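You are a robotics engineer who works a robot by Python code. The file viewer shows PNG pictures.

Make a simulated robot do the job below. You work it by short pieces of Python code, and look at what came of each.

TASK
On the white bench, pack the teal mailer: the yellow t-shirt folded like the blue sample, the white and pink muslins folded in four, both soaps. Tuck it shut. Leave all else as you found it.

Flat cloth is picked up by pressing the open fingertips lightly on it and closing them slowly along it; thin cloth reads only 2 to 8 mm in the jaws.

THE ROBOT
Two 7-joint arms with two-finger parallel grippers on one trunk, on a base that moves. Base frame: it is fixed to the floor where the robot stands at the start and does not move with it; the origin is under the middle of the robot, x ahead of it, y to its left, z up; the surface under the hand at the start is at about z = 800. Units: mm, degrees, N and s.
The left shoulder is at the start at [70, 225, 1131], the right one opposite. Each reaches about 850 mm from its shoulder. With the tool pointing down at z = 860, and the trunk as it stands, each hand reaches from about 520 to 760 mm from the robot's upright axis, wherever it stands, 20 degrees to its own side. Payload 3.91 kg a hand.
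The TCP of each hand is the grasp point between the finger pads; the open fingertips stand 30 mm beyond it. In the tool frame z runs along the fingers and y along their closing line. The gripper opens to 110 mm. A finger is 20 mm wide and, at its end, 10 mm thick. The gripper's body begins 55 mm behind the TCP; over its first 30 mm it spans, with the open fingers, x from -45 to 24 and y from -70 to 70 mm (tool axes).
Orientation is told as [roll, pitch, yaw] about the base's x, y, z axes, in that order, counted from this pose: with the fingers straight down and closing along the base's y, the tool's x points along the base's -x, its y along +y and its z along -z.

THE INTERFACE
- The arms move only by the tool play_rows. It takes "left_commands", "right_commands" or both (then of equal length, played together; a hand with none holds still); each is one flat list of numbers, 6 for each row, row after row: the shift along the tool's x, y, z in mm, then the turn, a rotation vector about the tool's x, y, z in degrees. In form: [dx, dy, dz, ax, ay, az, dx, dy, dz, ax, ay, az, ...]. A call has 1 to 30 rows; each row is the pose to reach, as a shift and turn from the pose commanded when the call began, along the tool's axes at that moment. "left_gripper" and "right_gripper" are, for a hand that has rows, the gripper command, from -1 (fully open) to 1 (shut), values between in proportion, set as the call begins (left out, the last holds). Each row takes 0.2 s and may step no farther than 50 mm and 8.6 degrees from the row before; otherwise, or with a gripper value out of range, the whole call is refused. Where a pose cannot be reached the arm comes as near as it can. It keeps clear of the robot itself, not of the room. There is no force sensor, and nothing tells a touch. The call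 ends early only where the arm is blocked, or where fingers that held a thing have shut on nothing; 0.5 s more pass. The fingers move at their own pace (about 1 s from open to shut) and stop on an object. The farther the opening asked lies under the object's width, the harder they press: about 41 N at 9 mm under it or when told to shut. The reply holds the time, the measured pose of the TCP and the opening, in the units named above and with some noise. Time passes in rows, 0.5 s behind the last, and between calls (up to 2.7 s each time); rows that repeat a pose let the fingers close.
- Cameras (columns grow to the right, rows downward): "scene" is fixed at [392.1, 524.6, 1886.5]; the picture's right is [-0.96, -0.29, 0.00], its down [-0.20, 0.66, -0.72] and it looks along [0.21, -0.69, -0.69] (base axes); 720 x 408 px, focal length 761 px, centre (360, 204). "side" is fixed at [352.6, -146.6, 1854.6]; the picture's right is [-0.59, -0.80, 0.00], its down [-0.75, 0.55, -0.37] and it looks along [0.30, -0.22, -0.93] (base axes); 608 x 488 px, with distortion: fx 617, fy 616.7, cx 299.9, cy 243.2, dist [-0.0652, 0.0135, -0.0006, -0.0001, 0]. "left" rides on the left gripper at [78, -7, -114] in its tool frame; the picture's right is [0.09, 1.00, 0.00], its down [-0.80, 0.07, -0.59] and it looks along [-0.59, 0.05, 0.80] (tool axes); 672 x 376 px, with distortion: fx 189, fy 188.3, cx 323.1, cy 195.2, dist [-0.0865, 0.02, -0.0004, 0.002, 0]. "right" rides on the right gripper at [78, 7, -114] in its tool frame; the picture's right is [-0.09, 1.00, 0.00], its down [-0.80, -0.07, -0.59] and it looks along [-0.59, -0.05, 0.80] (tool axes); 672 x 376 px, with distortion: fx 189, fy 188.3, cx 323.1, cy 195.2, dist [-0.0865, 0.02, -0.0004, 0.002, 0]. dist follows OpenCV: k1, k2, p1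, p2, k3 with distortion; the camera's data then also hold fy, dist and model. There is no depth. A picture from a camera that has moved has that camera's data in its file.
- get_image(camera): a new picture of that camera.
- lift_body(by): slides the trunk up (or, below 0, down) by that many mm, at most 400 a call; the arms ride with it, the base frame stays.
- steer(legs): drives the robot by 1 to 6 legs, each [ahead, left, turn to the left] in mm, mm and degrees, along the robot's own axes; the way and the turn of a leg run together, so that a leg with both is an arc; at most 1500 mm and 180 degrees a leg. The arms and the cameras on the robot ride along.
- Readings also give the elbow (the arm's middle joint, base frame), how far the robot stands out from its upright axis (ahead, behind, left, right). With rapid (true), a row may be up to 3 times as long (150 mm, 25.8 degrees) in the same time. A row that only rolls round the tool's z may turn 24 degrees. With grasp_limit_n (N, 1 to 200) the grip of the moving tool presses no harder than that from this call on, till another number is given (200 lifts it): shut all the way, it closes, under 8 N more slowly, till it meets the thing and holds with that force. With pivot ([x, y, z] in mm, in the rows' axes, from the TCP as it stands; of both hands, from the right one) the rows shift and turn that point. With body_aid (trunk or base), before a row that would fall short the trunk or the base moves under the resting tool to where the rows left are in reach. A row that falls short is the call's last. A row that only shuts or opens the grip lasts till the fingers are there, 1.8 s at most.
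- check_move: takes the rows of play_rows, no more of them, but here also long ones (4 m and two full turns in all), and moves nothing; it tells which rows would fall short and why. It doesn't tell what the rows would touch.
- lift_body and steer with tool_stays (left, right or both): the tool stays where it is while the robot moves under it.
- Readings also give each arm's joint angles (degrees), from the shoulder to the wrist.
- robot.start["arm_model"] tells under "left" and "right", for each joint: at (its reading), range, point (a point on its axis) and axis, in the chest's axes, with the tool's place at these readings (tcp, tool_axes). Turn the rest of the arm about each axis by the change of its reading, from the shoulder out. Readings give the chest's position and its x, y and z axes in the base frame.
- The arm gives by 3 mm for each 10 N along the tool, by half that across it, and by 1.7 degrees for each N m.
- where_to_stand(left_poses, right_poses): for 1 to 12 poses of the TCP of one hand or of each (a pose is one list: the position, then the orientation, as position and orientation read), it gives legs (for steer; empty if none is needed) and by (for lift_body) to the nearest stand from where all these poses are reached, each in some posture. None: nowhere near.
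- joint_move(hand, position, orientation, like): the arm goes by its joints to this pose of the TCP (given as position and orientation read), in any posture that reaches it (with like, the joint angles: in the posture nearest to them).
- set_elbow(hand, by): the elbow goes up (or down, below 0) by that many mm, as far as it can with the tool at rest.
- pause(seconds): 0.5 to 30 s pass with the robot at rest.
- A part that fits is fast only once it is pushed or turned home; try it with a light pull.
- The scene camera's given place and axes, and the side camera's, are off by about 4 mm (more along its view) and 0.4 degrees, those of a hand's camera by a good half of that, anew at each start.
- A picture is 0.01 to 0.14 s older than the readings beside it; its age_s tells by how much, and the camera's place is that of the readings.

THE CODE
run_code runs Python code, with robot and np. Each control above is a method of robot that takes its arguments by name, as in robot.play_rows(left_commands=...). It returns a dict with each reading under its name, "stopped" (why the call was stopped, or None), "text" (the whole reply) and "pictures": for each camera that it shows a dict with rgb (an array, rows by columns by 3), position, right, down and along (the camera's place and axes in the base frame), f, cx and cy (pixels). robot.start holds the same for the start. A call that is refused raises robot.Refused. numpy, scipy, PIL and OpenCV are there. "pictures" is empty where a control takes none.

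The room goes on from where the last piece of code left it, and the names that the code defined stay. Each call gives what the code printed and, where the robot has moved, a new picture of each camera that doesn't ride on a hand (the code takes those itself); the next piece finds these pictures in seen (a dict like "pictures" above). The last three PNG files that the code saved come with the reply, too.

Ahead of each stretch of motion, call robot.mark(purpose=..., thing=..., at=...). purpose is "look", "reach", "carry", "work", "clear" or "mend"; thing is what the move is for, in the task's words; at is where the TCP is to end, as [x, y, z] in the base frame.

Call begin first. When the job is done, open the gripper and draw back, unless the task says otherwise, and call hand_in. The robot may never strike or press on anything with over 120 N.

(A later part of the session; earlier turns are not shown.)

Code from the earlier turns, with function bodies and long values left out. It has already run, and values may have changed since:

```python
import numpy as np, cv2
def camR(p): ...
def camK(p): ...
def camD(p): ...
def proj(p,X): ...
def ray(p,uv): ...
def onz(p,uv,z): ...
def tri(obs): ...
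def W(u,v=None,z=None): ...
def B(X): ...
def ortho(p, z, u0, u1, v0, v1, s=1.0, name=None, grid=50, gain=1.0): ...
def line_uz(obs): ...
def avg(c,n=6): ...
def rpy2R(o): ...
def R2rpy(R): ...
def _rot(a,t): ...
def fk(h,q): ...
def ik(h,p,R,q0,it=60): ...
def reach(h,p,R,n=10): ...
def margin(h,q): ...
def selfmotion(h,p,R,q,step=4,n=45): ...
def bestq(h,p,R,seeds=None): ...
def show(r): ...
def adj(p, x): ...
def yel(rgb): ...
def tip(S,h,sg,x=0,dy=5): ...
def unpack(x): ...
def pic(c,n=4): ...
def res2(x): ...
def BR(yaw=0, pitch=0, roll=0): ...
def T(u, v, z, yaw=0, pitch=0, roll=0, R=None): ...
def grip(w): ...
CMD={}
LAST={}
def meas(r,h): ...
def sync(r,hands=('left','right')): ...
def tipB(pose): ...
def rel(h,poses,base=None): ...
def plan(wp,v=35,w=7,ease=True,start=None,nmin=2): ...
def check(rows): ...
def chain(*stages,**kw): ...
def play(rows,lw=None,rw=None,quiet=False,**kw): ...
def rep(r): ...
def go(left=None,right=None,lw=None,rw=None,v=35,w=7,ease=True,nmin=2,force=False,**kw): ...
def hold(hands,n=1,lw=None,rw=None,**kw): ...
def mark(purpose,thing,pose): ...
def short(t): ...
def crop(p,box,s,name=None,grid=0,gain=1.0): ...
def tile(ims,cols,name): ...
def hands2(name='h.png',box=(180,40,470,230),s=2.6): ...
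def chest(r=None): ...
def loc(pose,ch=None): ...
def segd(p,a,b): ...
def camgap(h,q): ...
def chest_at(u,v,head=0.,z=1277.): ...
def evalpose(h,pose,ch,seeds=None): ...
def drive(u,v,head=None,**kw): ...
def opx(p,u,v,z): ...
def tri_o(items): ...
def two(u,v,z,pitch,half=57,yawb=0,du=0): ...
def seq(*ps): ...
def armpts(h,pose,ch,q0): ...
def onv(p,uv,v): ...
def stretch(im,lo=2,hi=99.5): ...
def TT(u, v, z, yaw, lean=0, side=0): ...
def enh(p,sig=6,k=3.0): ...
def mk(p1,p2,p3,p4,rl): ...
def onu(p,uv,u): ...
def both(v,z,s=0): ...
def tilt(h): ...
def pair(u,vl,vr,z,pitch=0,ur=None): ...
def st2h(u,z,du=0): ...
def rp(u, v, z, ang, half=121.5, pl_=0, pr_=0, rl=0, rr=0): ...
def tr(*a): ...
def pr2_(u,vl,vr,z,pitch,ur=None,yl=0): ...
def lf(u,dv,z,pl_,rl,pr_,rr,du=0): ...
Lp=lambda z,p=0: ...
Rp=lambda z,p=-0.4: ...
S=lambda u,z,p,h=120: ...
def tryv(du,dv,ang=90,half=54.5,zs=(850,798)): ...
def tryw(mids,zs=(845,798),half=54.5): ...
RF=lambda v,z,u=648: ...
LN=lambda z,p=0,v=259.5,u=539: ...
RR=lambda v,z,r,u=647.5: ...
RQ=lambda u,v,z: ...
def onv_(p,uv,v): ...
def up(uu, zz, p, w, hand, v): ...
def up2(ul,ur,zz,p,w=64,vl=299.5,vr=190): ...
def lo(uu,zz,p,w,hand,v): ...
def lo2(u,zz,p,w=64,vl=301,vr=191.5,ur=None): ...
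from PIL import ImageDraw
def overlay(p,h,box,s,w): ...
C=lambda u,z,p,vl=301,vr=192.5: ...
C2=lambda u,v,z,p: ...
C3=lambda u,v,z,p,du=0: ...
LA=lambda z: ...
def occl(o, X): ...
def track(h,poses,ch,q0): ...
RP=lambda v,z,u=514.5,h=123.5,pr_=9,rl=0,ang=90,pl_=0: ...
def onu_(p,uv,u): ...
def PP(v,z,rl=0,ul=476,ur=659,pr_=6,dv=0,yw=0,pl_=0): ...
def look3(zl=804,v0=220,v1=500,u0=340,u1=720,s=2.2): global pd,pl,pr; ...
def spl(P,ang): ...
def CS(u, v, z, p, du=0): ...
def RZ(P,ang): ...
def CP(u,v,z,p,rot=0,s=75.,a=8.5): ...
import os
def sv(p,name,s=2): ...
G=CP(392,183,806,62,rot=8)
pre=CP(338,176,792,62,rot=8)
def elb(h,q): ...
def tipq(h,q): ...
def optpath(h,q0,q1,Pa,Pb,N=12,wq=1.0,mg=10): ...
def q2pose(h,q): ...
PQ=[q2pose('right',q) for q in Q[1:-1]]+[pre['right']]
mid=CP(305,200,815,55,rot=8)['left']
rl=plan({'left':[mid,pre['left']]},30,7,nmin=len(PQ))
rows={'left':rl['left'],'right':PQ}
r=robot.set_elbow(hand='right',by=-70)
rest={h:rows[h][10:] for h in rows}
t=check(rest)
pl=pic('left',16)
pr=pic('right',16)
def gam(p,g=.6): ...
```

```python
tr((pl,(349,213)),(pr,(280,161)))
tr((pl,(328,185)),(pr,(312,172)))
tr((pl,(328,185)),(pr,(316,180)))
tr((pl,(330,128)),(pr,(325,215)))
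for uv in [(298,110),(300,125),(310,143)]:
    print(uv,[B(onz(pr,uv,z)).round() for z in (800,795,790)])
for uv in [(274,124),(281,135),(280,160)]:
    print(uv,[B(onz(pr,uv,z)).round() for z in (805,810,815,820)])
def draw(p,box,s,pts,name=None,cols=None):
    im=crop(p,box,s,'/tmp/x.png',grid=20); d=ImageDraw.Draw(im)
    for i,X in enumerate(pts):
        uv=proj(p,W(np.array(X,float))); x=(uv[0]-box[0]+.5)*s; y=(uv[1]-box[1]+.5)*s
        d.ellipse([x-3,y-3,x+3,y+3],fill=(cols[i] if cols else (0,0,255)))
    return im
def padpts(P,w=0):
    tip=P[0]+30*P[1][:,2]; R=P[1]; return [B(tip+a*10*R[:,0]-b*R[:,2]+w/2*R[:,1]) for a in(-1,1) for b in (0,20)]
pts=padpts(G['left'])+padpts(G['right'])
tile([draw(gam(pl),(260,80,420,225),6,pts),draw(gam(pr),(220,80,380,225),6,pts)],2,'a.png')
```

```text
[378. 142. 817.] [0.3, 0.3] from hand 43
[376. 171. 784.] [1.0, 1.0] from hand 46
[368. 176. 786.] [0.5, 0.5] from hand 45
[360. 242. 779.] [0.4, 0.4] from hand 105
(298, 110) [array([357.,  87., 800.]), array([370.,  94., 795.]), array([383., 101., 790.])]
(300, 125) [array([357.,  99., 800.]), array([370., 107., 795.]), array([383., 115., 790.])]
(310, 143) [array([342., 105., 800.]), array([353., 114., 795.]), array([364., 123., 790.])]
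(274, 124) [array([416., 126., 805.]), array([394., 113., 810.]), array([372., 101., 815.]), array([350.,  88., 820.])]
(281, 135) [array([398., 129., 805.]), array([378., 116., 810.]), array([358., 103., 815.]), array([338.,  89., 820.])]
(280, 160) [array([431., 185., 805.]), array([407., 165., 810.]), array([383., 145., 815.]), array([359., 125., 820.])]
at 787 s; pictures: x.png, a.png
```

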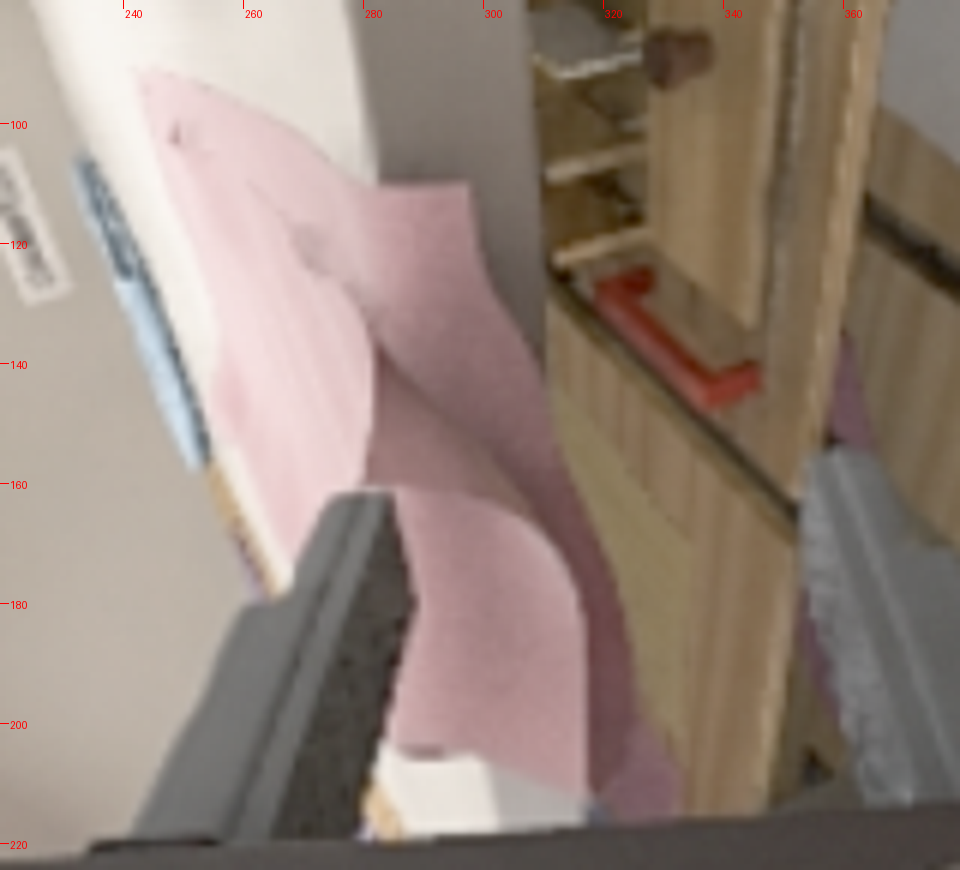

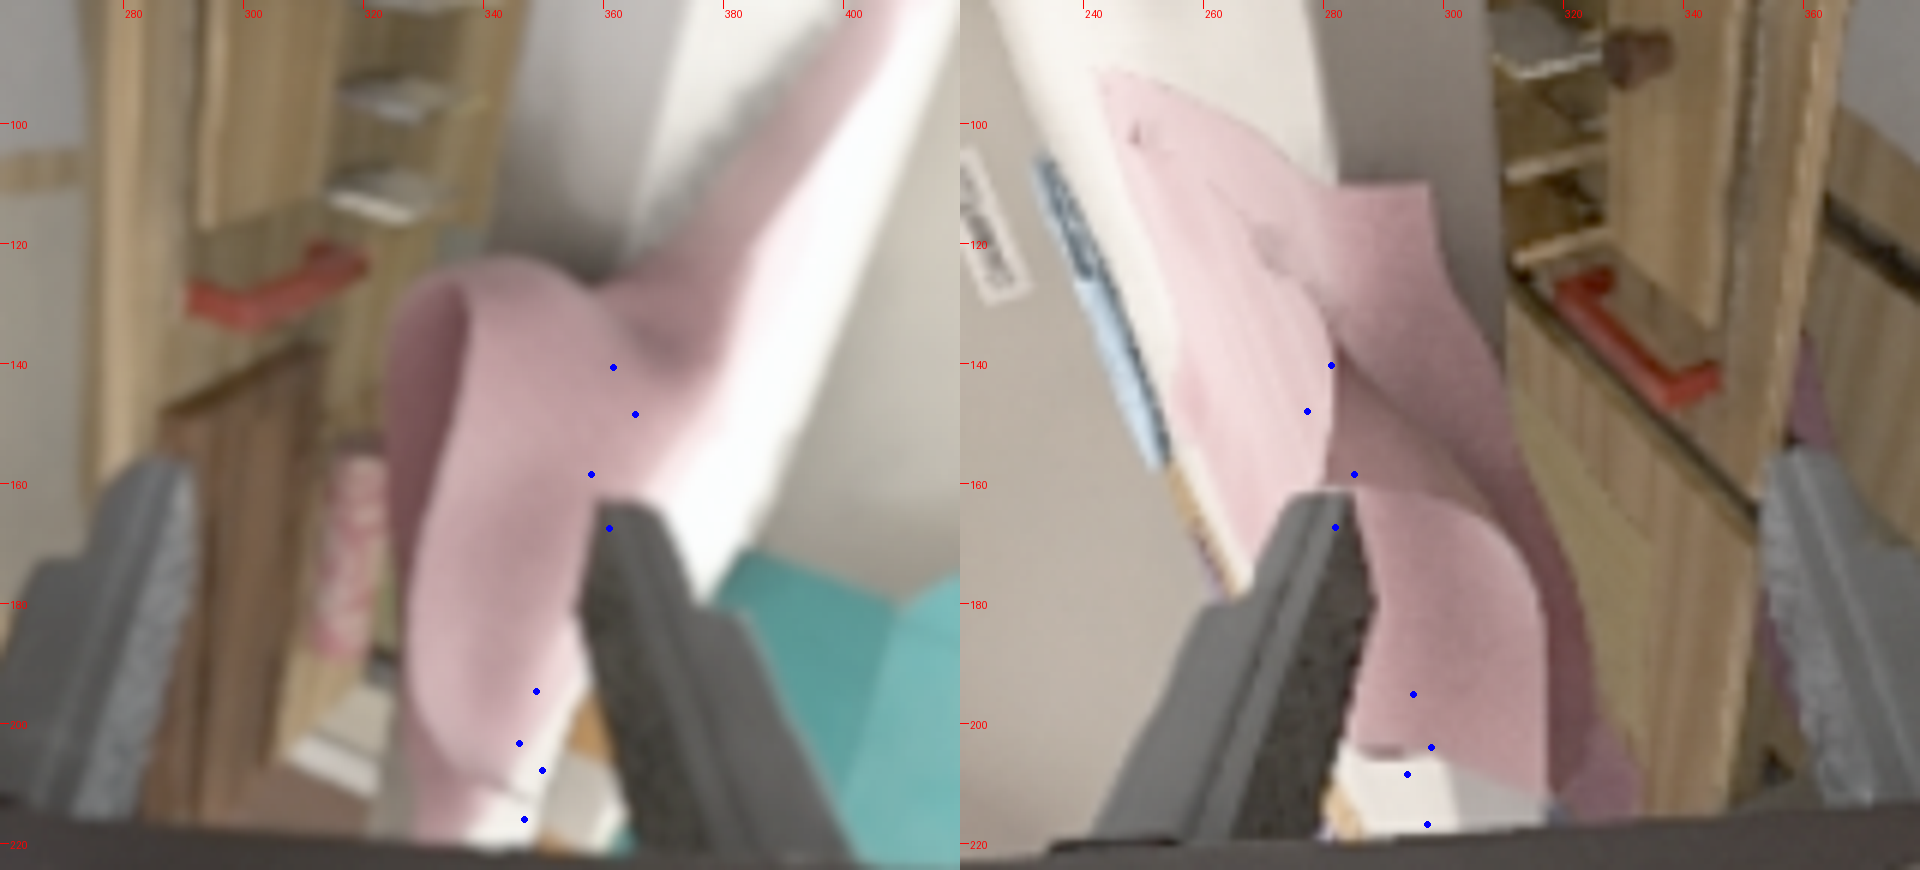

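```python
G=CP(392,184,806,62,rot=8)
m1=CP(376,182,796,62,rot=8)
rows=plan(seq(m1,G),14,5,nmin=6); t=check(rows); print(t)
if 'every row is in reach' in t:
    mark('reach','pink muslin',G['right'])
    play(rows,lw=70,rw=70)
    pl=pic('left',12); pr=pic('right',12)
    tile([crop(gam(pl),(240,60,420,225),5,'/tmp/x.png',grid=20),crop(gam(pr),(220,60,400,225),5,'/tmp/x.png',grid=20)],2,'a.png')
    os.remove('/tmp/x.png')
```

```text
every row is in reach
t 788.9 base [-84.5, 144.8, -11.2] chest z 1343.0
  left tip [387.  222.  805.7] err [ 0.2  0.8 -0.3] ang 0.2 w 69.9 q [47, 20, -123, 76, 46, -49, -8] el [  97.  462. 1140.]
  right tip [397.6 146.5 806. ] err [ 0.4 -0.4 -0. ] ang 0.2 w 69.7 q [49, 21, -125, 77, 46, -50, -6] el [ 193. -160. 1145.]
at 789 s; pictures: scene, side, a.png
```

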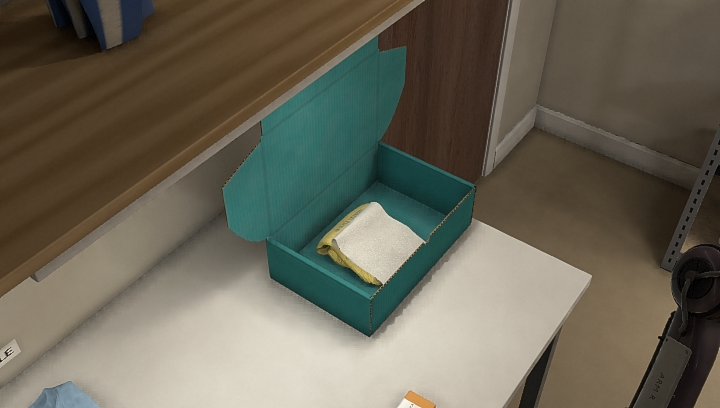

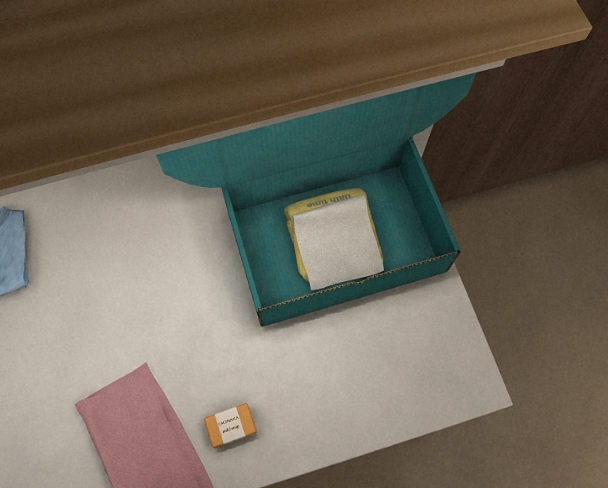

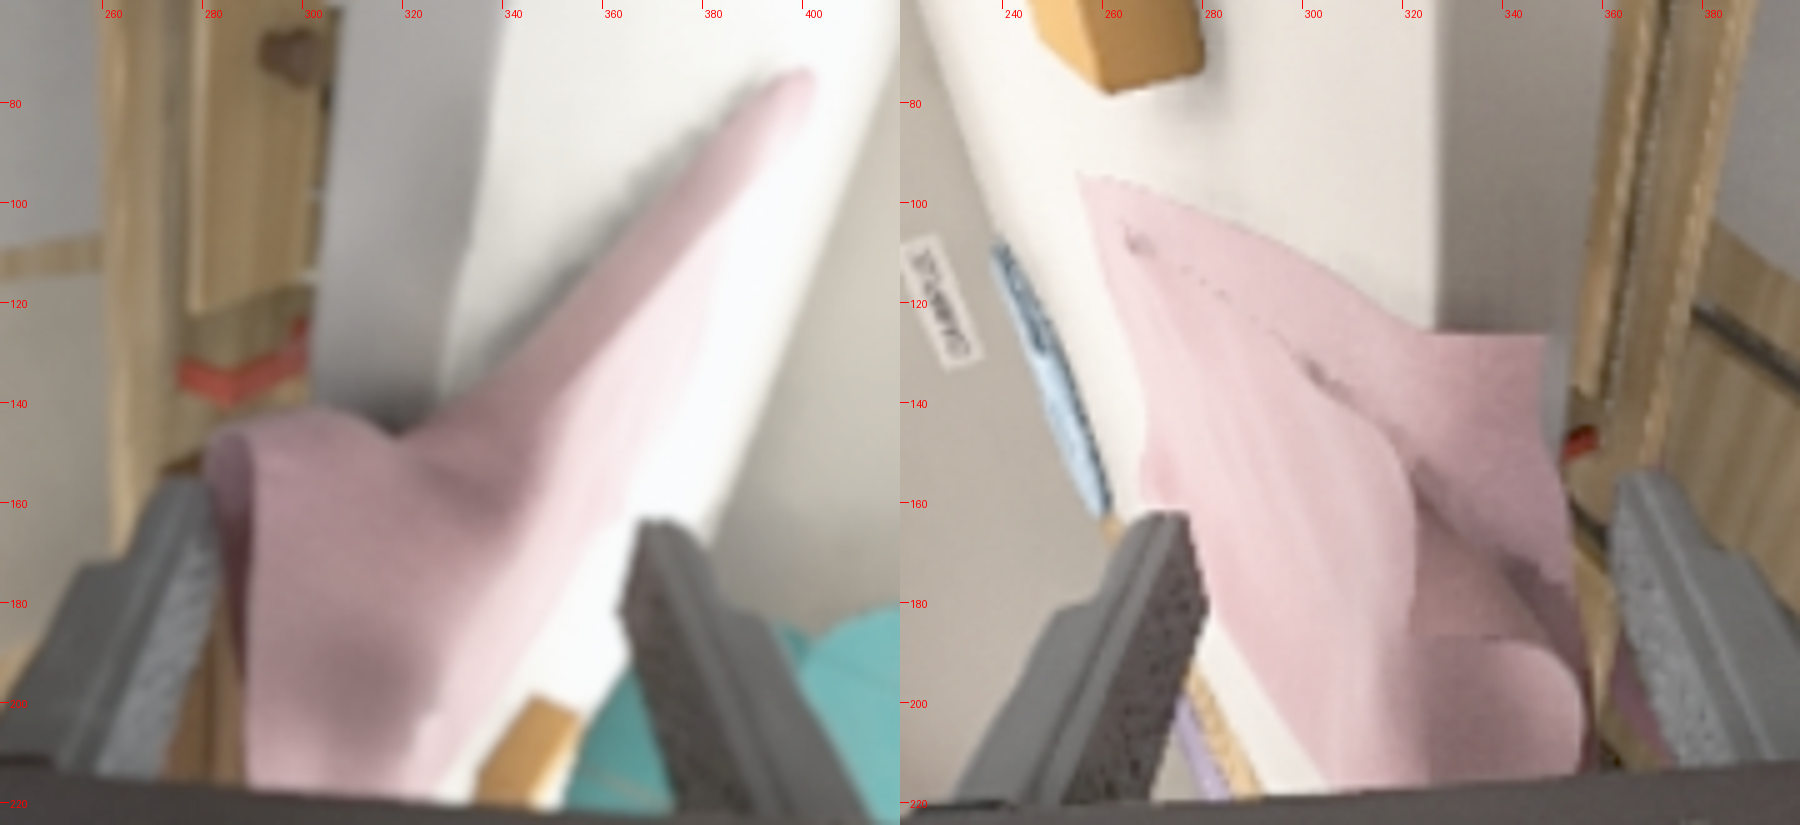

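```python
r=hold(['left','right'],10,lw=0,rw=0,grasp_limit_n=22)
pl=pic('left',12); pr=pic('right',12)
def cr(p,box,s,grid=20):
    return crop(p,box,s,None,grid=grid)
try:
    ims=[cr(gam(pl),(240,60,420,225),5),cr(gam(pr),(220,60,400,225),5)]
except Exception as e: print(e)
tile(ims,2,'a.png')
```

```text
t 793.9 base [-84.5, 144.8, -11.2] chest z 1343.0
  left tip [386.6 221.8 806.2] err [-0.2  0.7  0.2] ang 0.2 w 2.2 q [47, 20, -123, 76, 46, -49, -8] el [  97.  463. 1141.]
  right tip [396.9 146.6 806.1] err [-0.3 -0.2  0.1] ang 0.2 w 10.5 q [48, 21, -125, 77, 46, -50, -6] el [ 192. -160. 1145.]
at 794 s; pictures: scene, side, a.png
```

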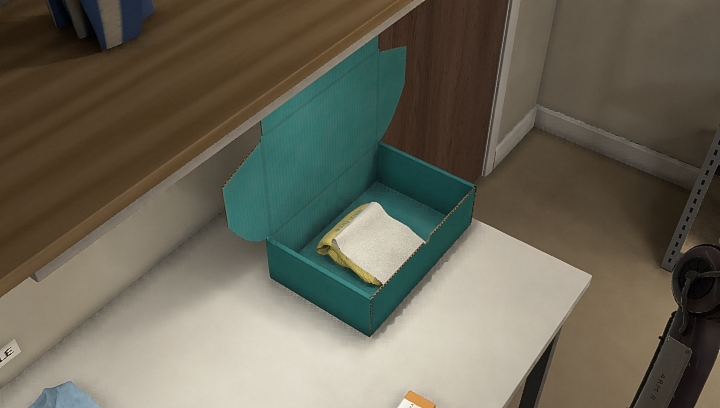

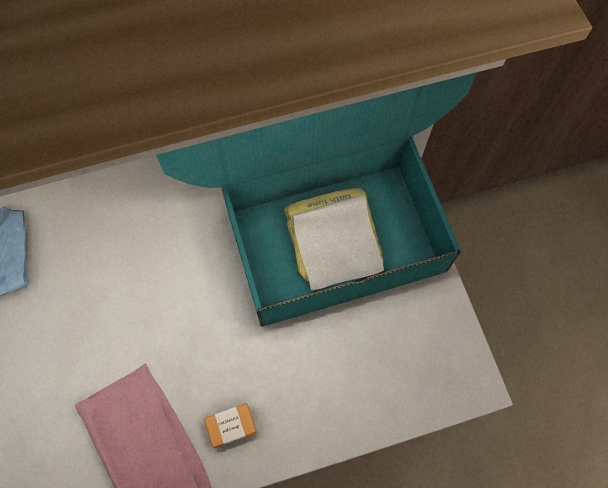

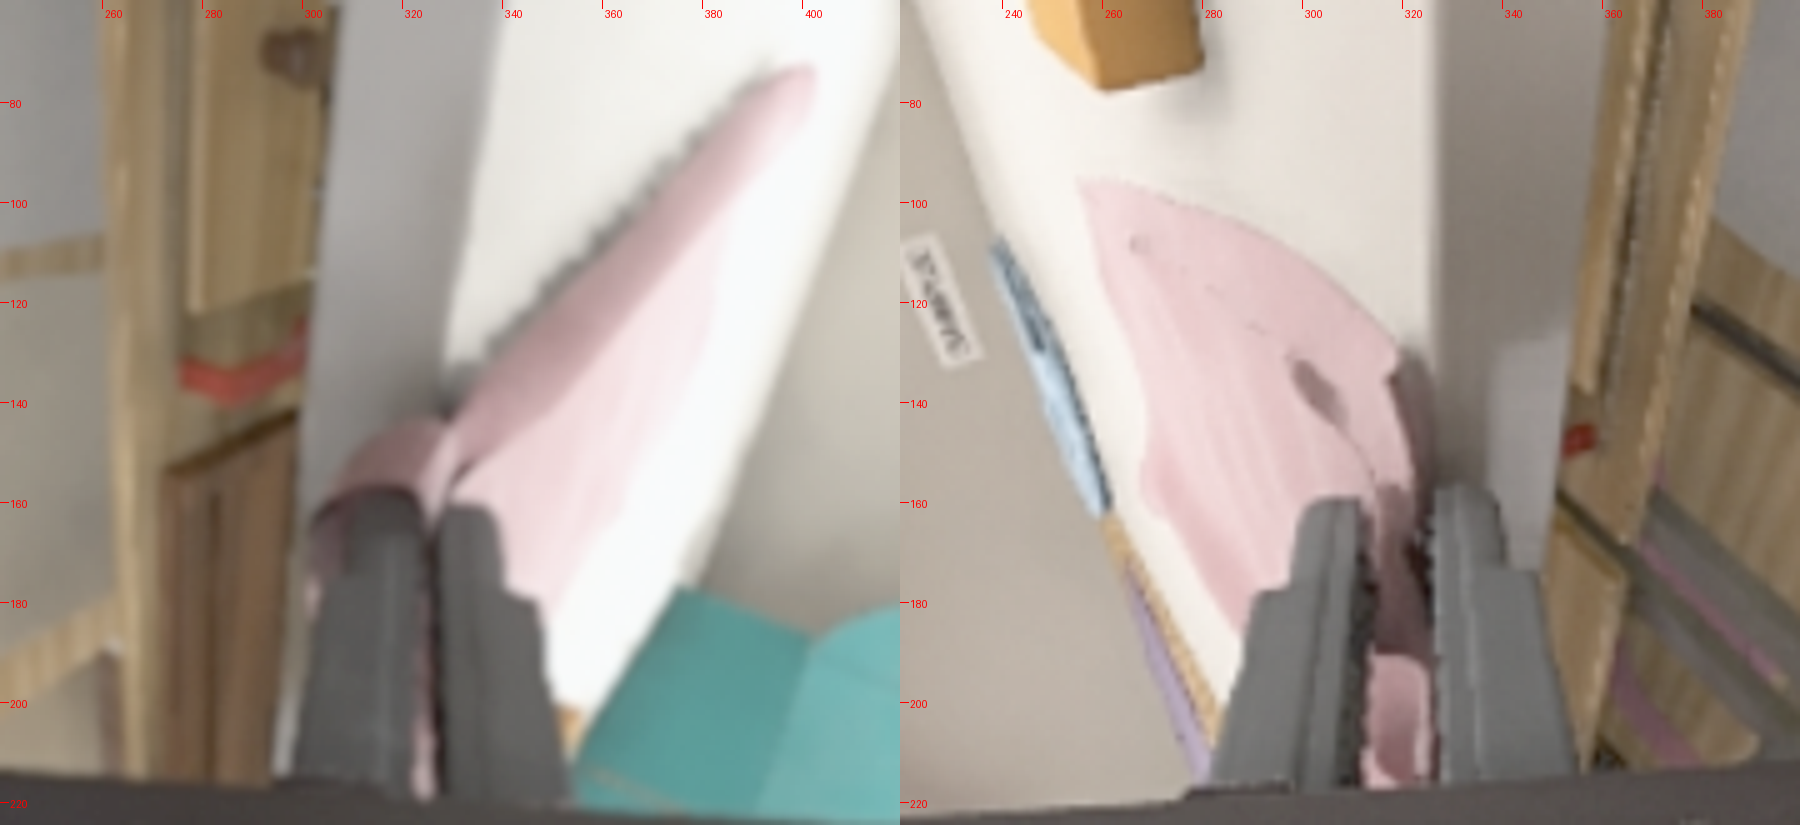

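```python
r=robot.get_image(camera='right'); print({k:v for k,v in r.items() if 'width' in k or k=='t'})
pr=pic('right',16); pl=pic('left',16)
tile([cr(gam(pl),(280,130,360,230),10,10),cr(gam(pr),(280,120,360,220),10,10)],2,'a.png')
```

```text
{}
at 794 s; pictures: a.png
```

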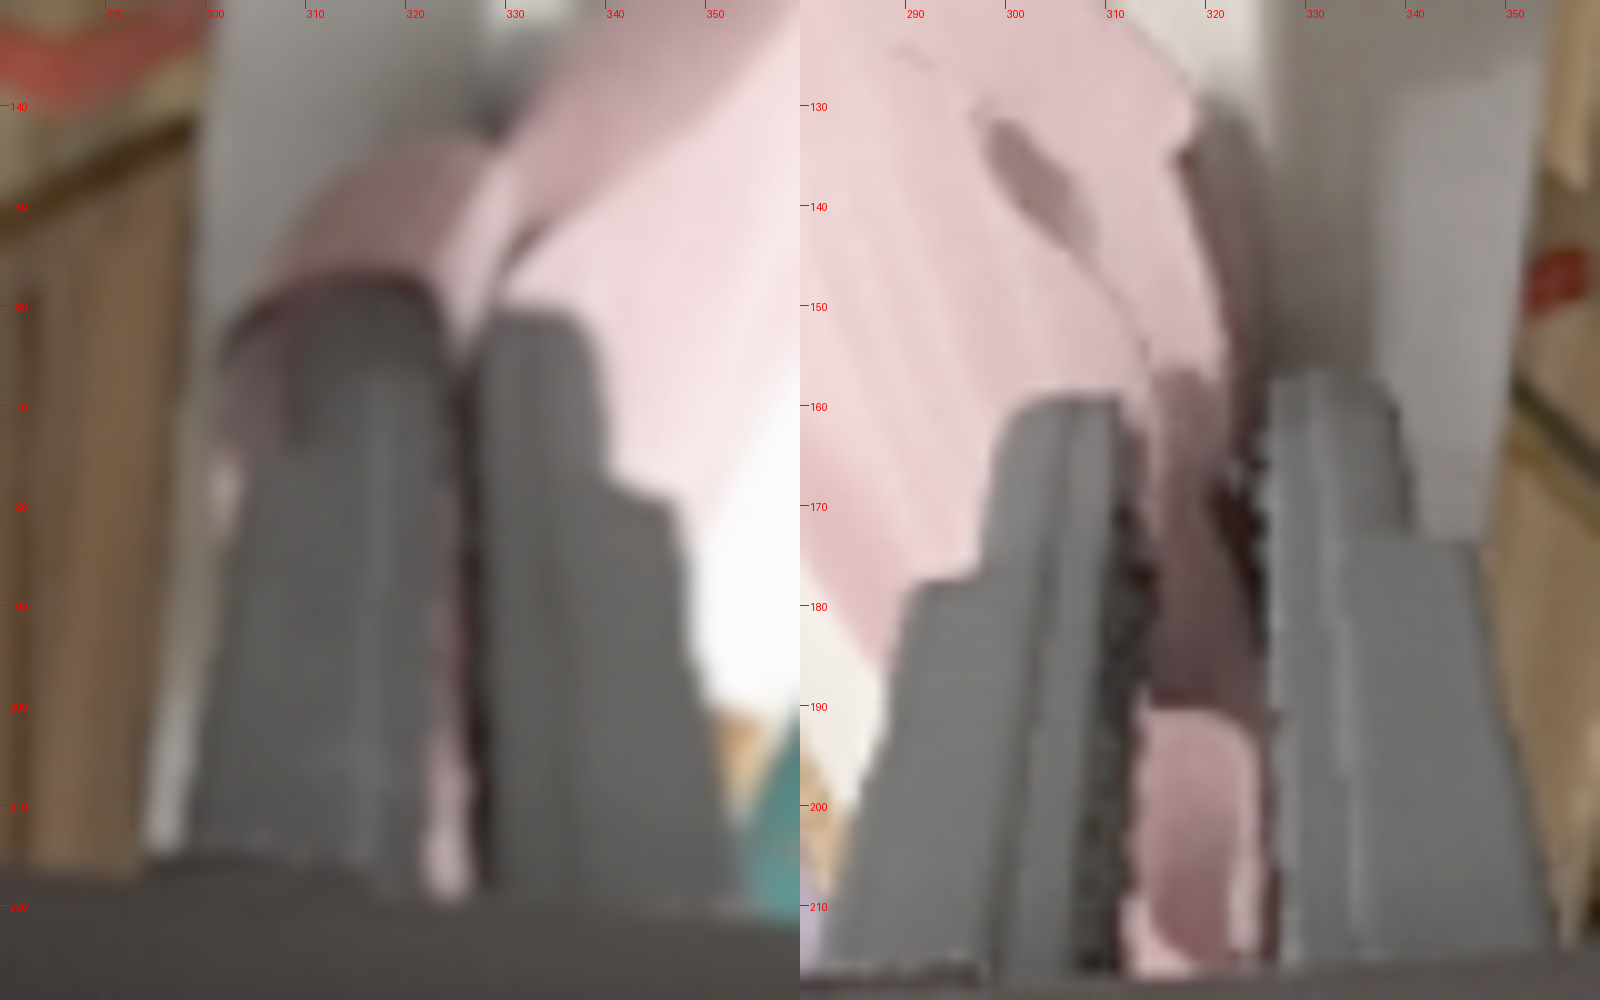

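```python
def sh(P,du=0,dv=0,dz=0): return (P[0]+W(du,dv,dz),P[1])
P=sh(CMD['right'],-1,-8,1)
mark('mend','pink muslin',P)
rows=plan({'right':[P]},3,5,nmin=4); rows['right']+= [P]*2
play(rows)
pr=pic('right',16); pl=pic('left',16)
tile([cr(gam(pl),(260,110,380,230),7,10),cr(gam(pr),(260,110,380,230),7,10)],2,'a.png')
```

```text
t 795.4 base [-84.5, 144.9, -11.2] chest z 1343.0
  left tip [385.8 219.6 806.2] err [-1.  -1.6  0.2] ang 0.5 w 2.2 q [47, 20, -124, 76, 47, -49, -8] el [  98.  461. 1140.]
  right tip [396.9 141.2 807.4] err [0.6 2.3 0.4] ang 0.3 w 10.5 q [49, 22, -125, 78, 47, -50, -6] el [ 192. -165. 1147.]
at 795 s; pictures: scene, side, a.png
```

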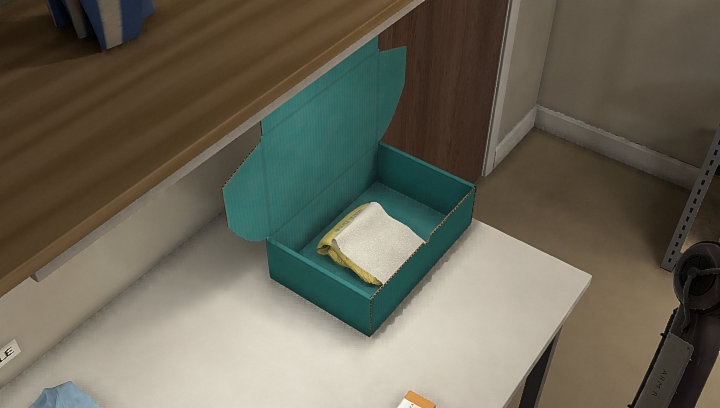

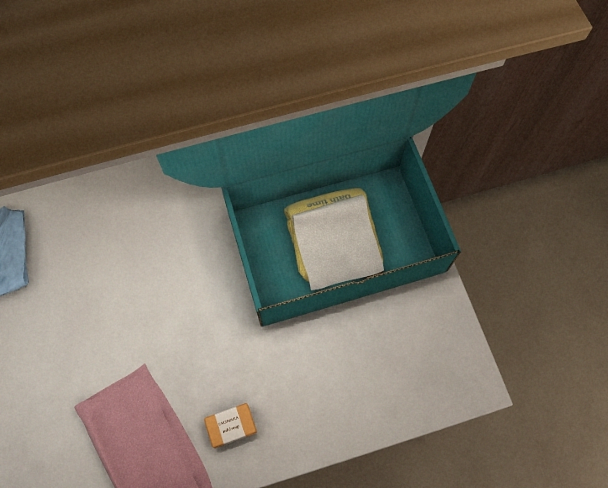

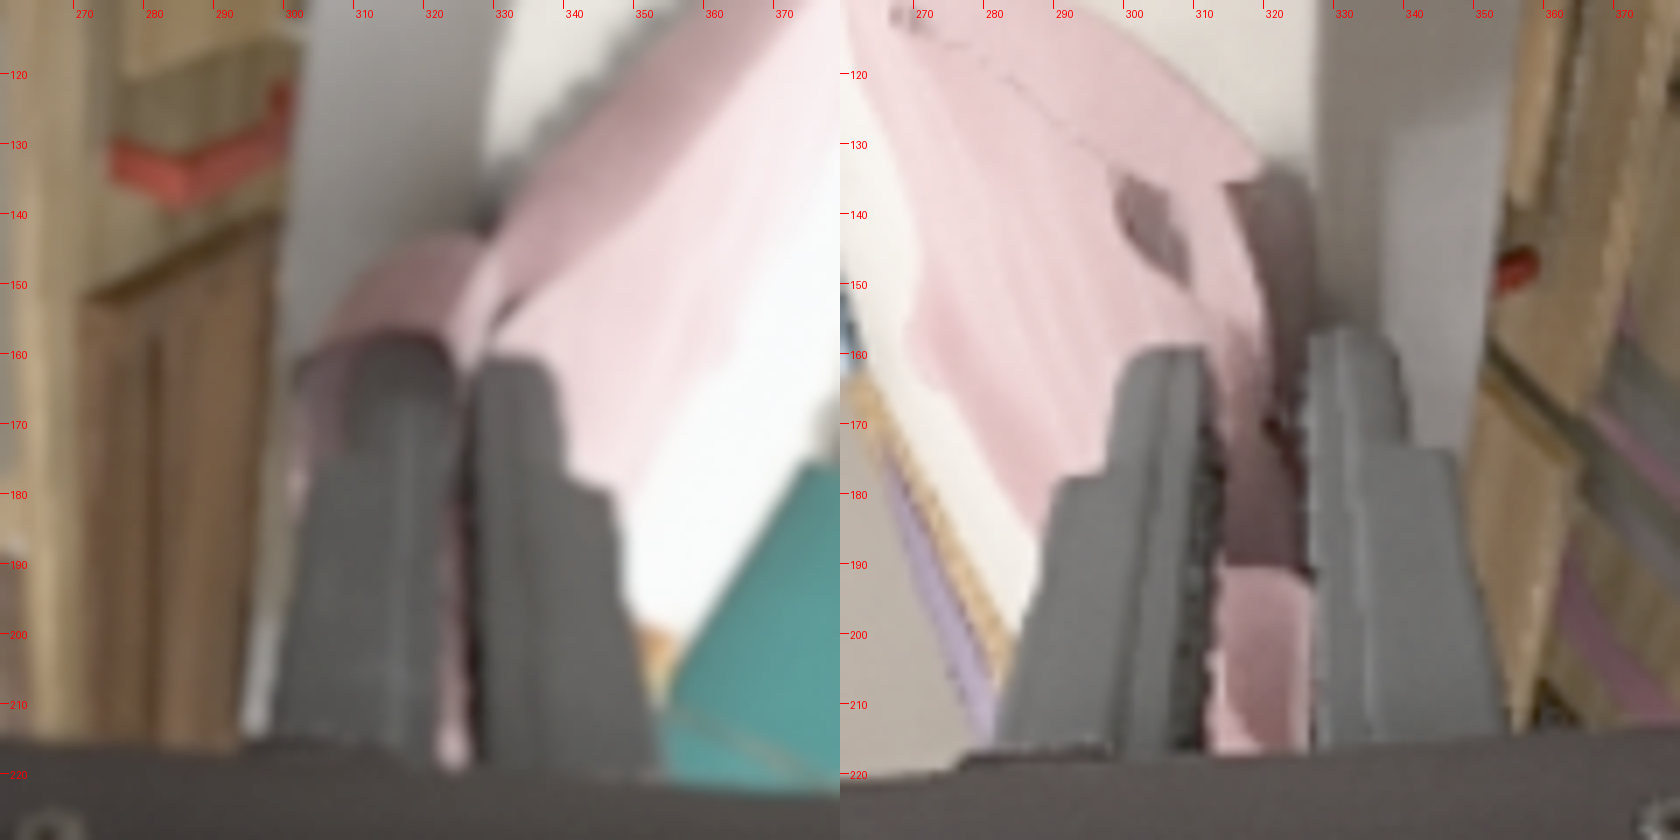

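```python
P=sh(CMD['right'],0,-2,0)
rows=plan({'right':[P]},3,5,nmin=3); rows['right']+= [P]*3
play(rows,rw=0,grasp_limit_n=5)
pr=pic('right',16); pl=pic('left',16)
tile([cr(gam(pl),(260,110,380,230),7,10),cr(gam(pr),(260,110,380,230),7,10)],2,'a.png')
```

```text
t 796.7 base [-84.5, 144.8, -11.2] chest z 1343.0
  left tip [385.7 218.6 806.4] err [-1.1 -2.5  0.4] ang 0.5 w 2.2 q [47, 20, -124, 76, 46, -49, -8] el [  98.  461. 1140.]
  right tip [396.7 139.7 807.6] err [0.5 2.8 0.6] ang 0.3 w 10.5 q [49, 22, -125, 78, 47, -50, -7] el [ 193. -166. 1147.]
at 797 s; pictures: scene, side, a.png
```

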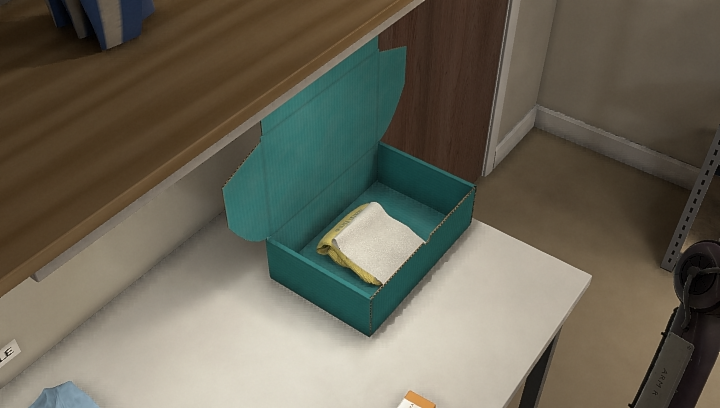

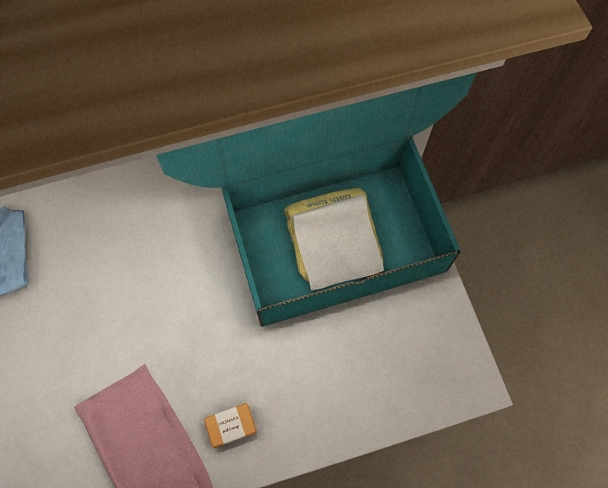

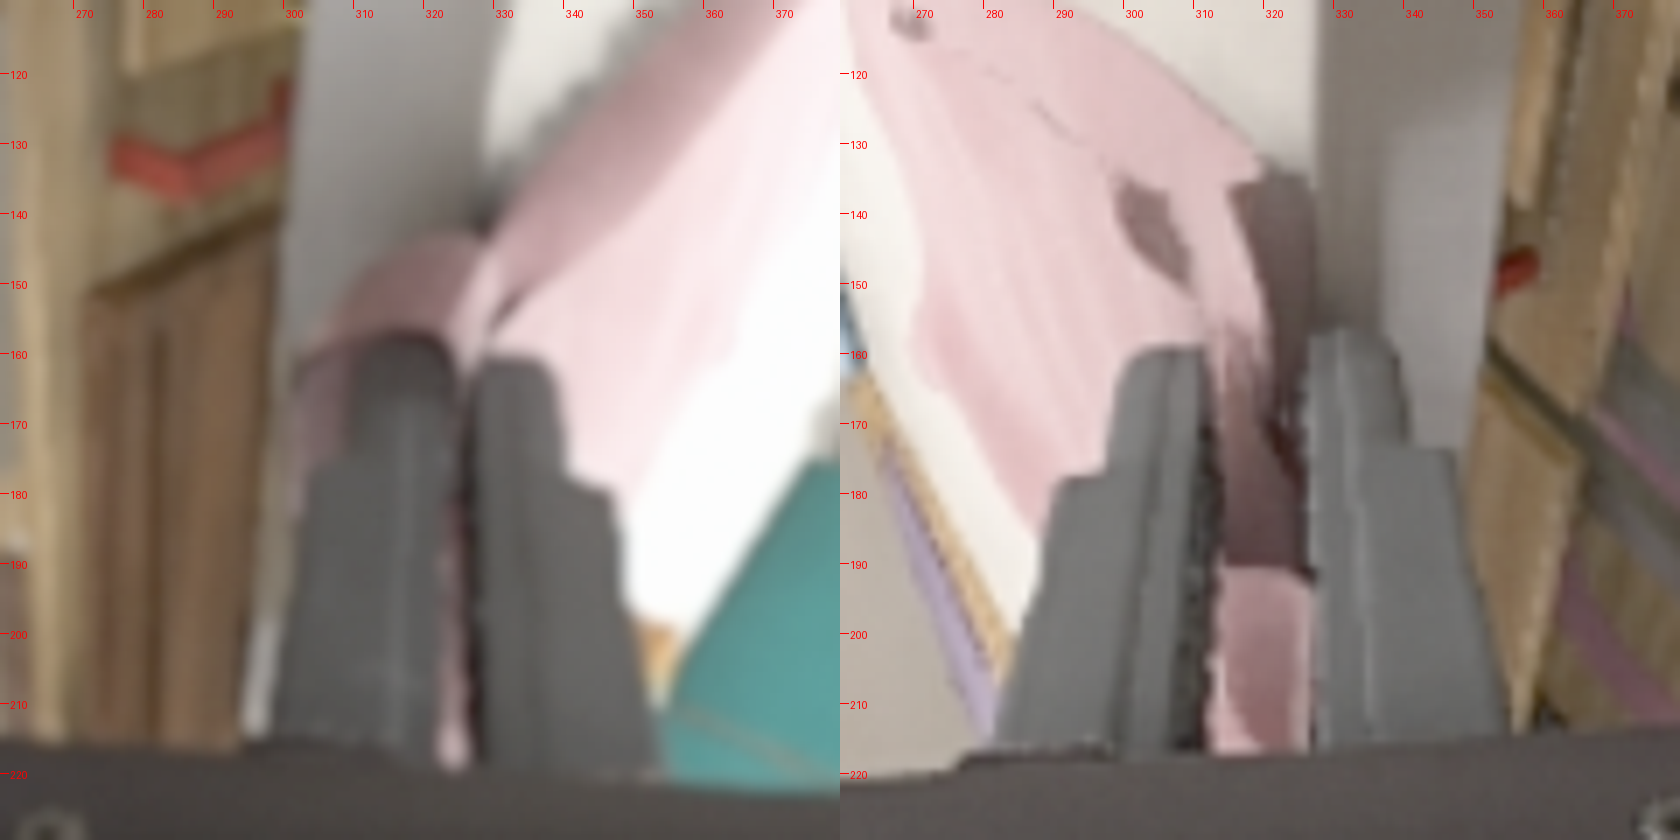

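```python
def AH(a,z,p,lat=0,s=79.):
    x,y,hd=LAST['r']['robot x, y, heading']; b=B([x,y,0]); th=hd+19.5; c_,s_=np.cos(np.radians(th)),np.sin(np.radians(th))
    return CP(b[0]+a*c_-lat*s_,b[1]+a*s_+lat*c_,z,p,rot=th,s=s)
L1=[AH(540,832,61,-2),AH(572,900,52),AH(605,960,47)]
L2=[AH(635,1030,43),AH(635,1100,42),AH(595,1165,43),AH(558,1198,44)]
print(check(plan(seq(*(L1+L2)),25,5)))
mark('carry','pink muslin',L1[-1]['right'])
rows=plan(seq(*L1),20,5)
if 'every row' in check(rows):
    play(rows,grasp_limit_n=22)
    pl=pic('left',8); pr=pic('right',8)
    tile([cr(gam(pl,.8),(200,40,460,230),4),cr(gam(pr,.8),(190,40,450,230),4)],2,'a.png')
```

```text
every row is in reach
t 799.3 base [-84.5, 144.8, -11.2] chest z 1342.8
  left tip [464.6 235.2 960.5] err [-0.4  0.5  0.5] ang 0.4 w 2.0 q [51, 34, -78, 98, -21, -54, 9] el [  90.  525. 1184.]
  right tip [476.5 156.7 959.8] err [ 0.1  0.2 -0.2] ang 0.3 w 10.5 q [54, 36, -81, 98, -22, -53, 12] el [ 203. -226. 1194.]
at 800 s; pictures: scene, side
```

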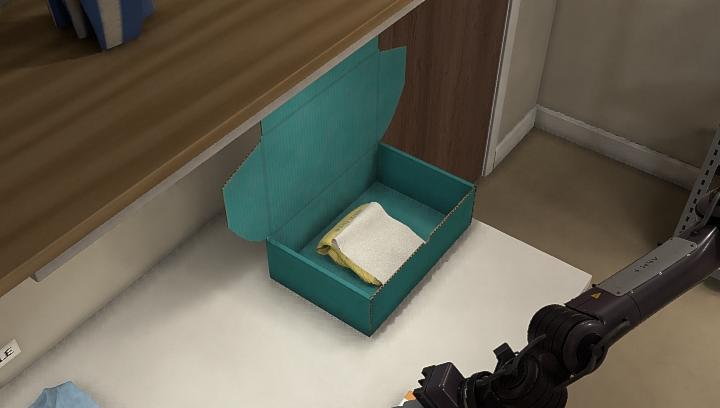

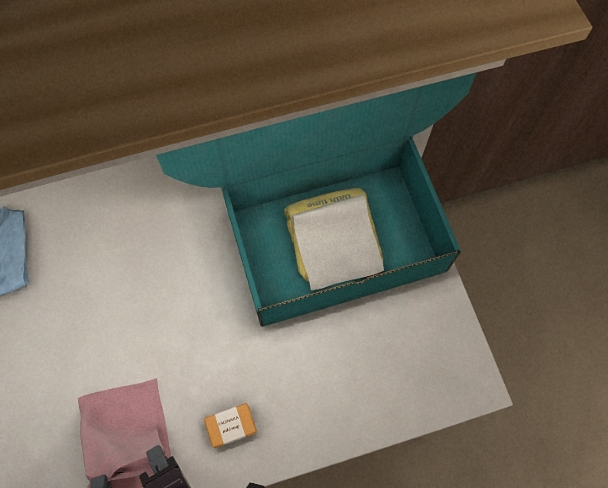

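```python
pl=pic('left',8); pr=pic('right',8); pd=pic('side',6)
tile([cr(gam(pl,.8),(160,40,460,230),3),cr(gam(pr,.8),(190,40,490,230),3),cr(pd,(50,360,250,488),4)],2,'a.png')
```

```text
at 800 s; pictures: a.png
```

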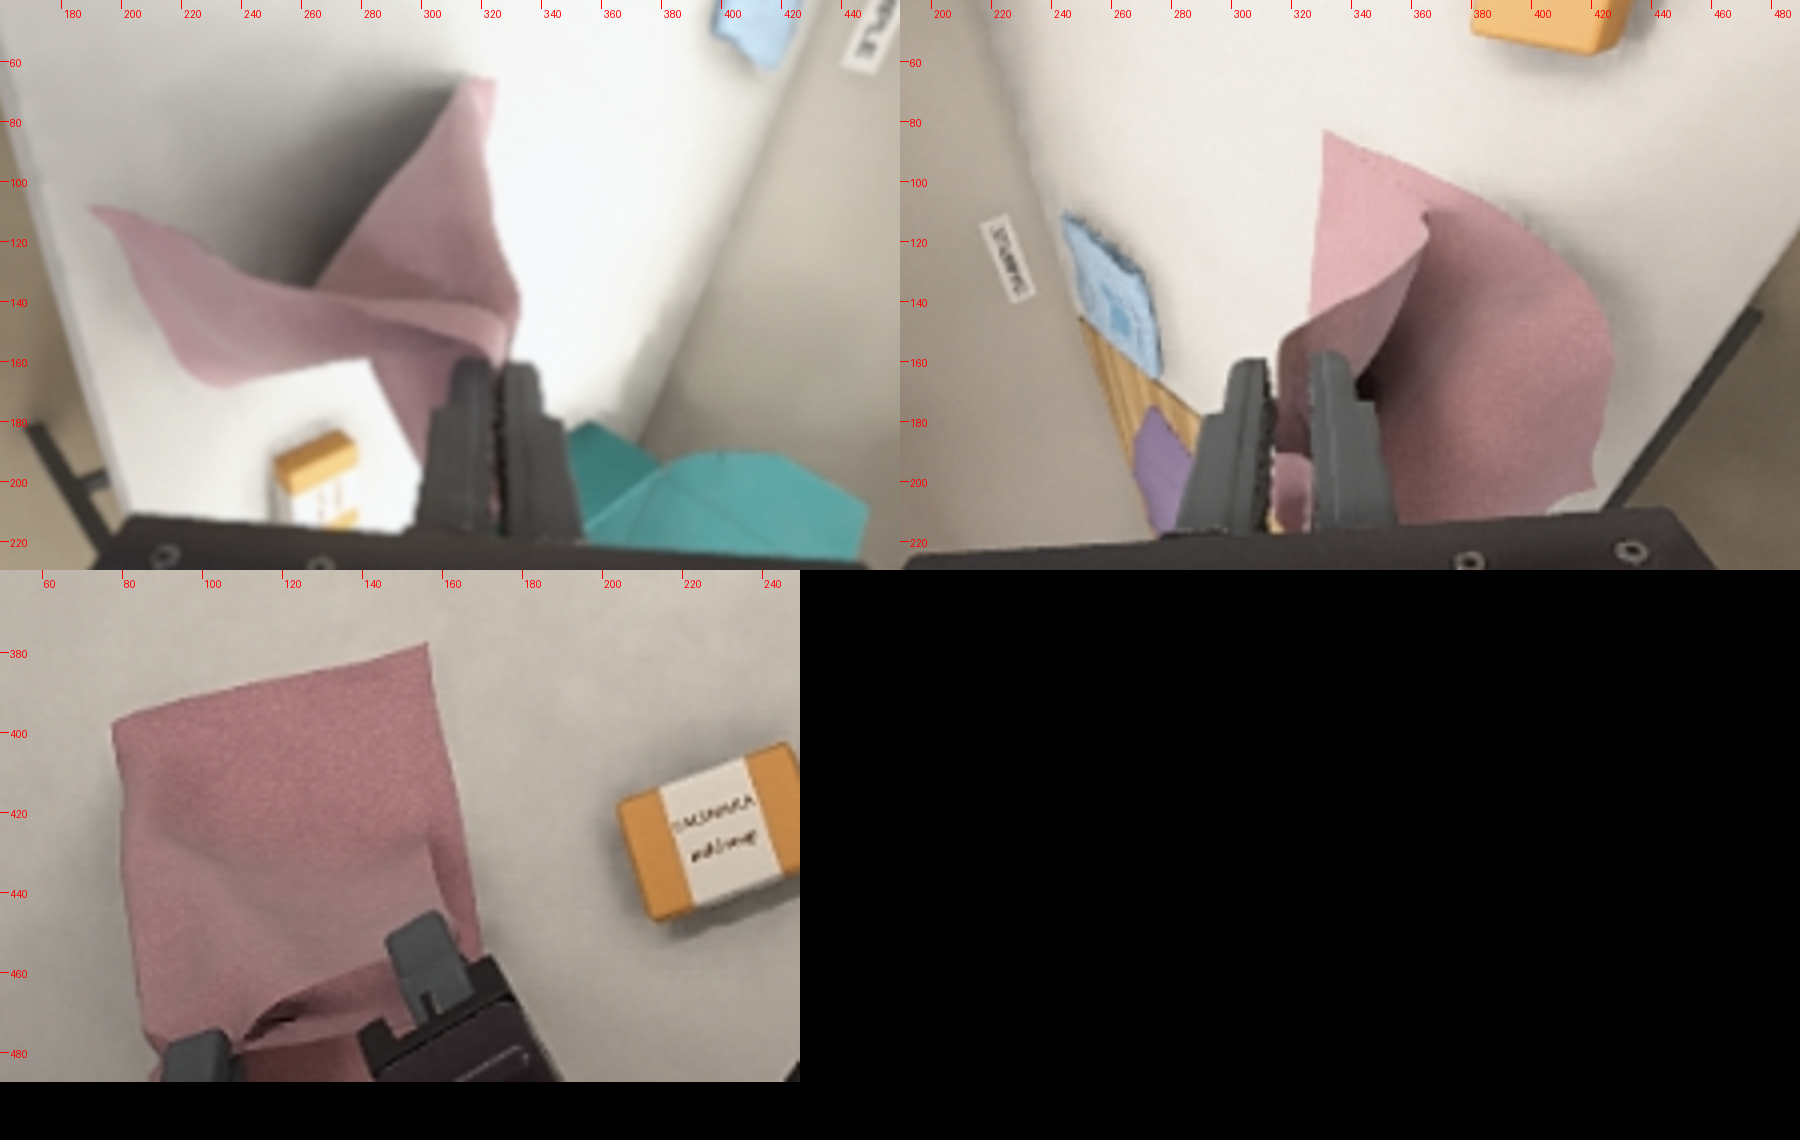

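```python
pl=pic('left',12); pr=pic('right',12)
tile([cr(gam(pl,.8),(100,20,460,300),3),cr(gam(pr,.8),(220,20,580,300),3)],2,'a.png')
tr((pl,(189,108)),(pr,(421,203)))
tr((pl,(230,168)),(pr,(421,203)))
for uv in [(189,108),(230,168),(282,159)]:
    print(uv,[B(onz(pl,uv,z)).round() for z in (802,820,850,880,910)])
for uv in [(421,203),(427,160),(410,120),(331,83)]:
    print(uv,[B(onz(pr,uv,z)).round() for z in (802,820,850,880,910)])
```

```text
[405. 255. 831.] [1.2, 1.2] from hand 177
[409. 209. 880.] [8.7, 8.7] from hand 117
(189, 108) [array([414., 246., 802.]), array([409., 252., 820.]), array([401., 261., 850.]), array([394., 270., 880.]), array([386., 280., 910.])]
(230, 168) [array([450., 156., 802.]), array([443., 168., 820.]), array([431., 189., 850.]), array([418., 209., 880.]), array([406., 230., 910.])]
(282, 159) [array([548., 143., 802.]), array([533., 156., 820.]), array([509., 178., 850.]), array([484., 200., 880.]), array([460., 222., 910.])]
(421, 203) [array([406., 283., 802.]), array([404., 265., 820.]), array([403., 235., 850.]), array([401., 205., 880.]), array([399., 175., 910.])]
(427, 160) [array([430., 208., 802.]), array([427., 195., 820.]), array([422., 175., 850.]), array([417., 155., 880.]), array([413., 134., 910.])]
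(410, 120) [array([473., 166., 802.]), array([467., 157., 820.]), array([456., 142., 850.]), array([446., 127., 880.]), array([436., 111., 910.])]
(331, 83) [array([616., 160., 802.]), array([599., 151., 820.]), array([571., 137., 850.]), array([543., 122., 880.]), array([515., 108., 910.])]
at 800 s; pictures: none, as the robot has not moved
```

```python
M1=[AH(555,938,50),AH(515,895,54)]
rows=plan(seq(*M1),16,5); t=check(rows); print(t)
print(check(plan(seq(*(M1+[AH(485,850,58),AH(468,815,62)])),16,5)))
if 'every row' in t:
    mark('mend','pink muslin',M1[-1]['right'])
    play(rows)
    pl=pic('left',8); pr=pic('right',8)
    tile([cr(gam(pl,.8),(140,20,460,260),3),cr(gam(pr,.8),(220,20,540,260),3)],2,'a.png')
```

```text
every row is in reach
every row is in reach
t 802.5 base [-84.5, 144.8, -11.2] chest z 1342.8
  left tip [375.9 222.2 895.2] err [-0.   0.5  0.2] ang 0.3 w 2.0 q [57, 34, -115, 102, 27, -59, -5] el [  98.  526. 1194.]
  right tip [387.9 143.5 894.7] err [ 0.6 -0.  -0.3] ang 0.2 w 10.5 q [58, 34, -116, 103, 27, -59, -4] el [ 209. -222. 1200.]
at 803 s; pictures: scene, side, a.png
```

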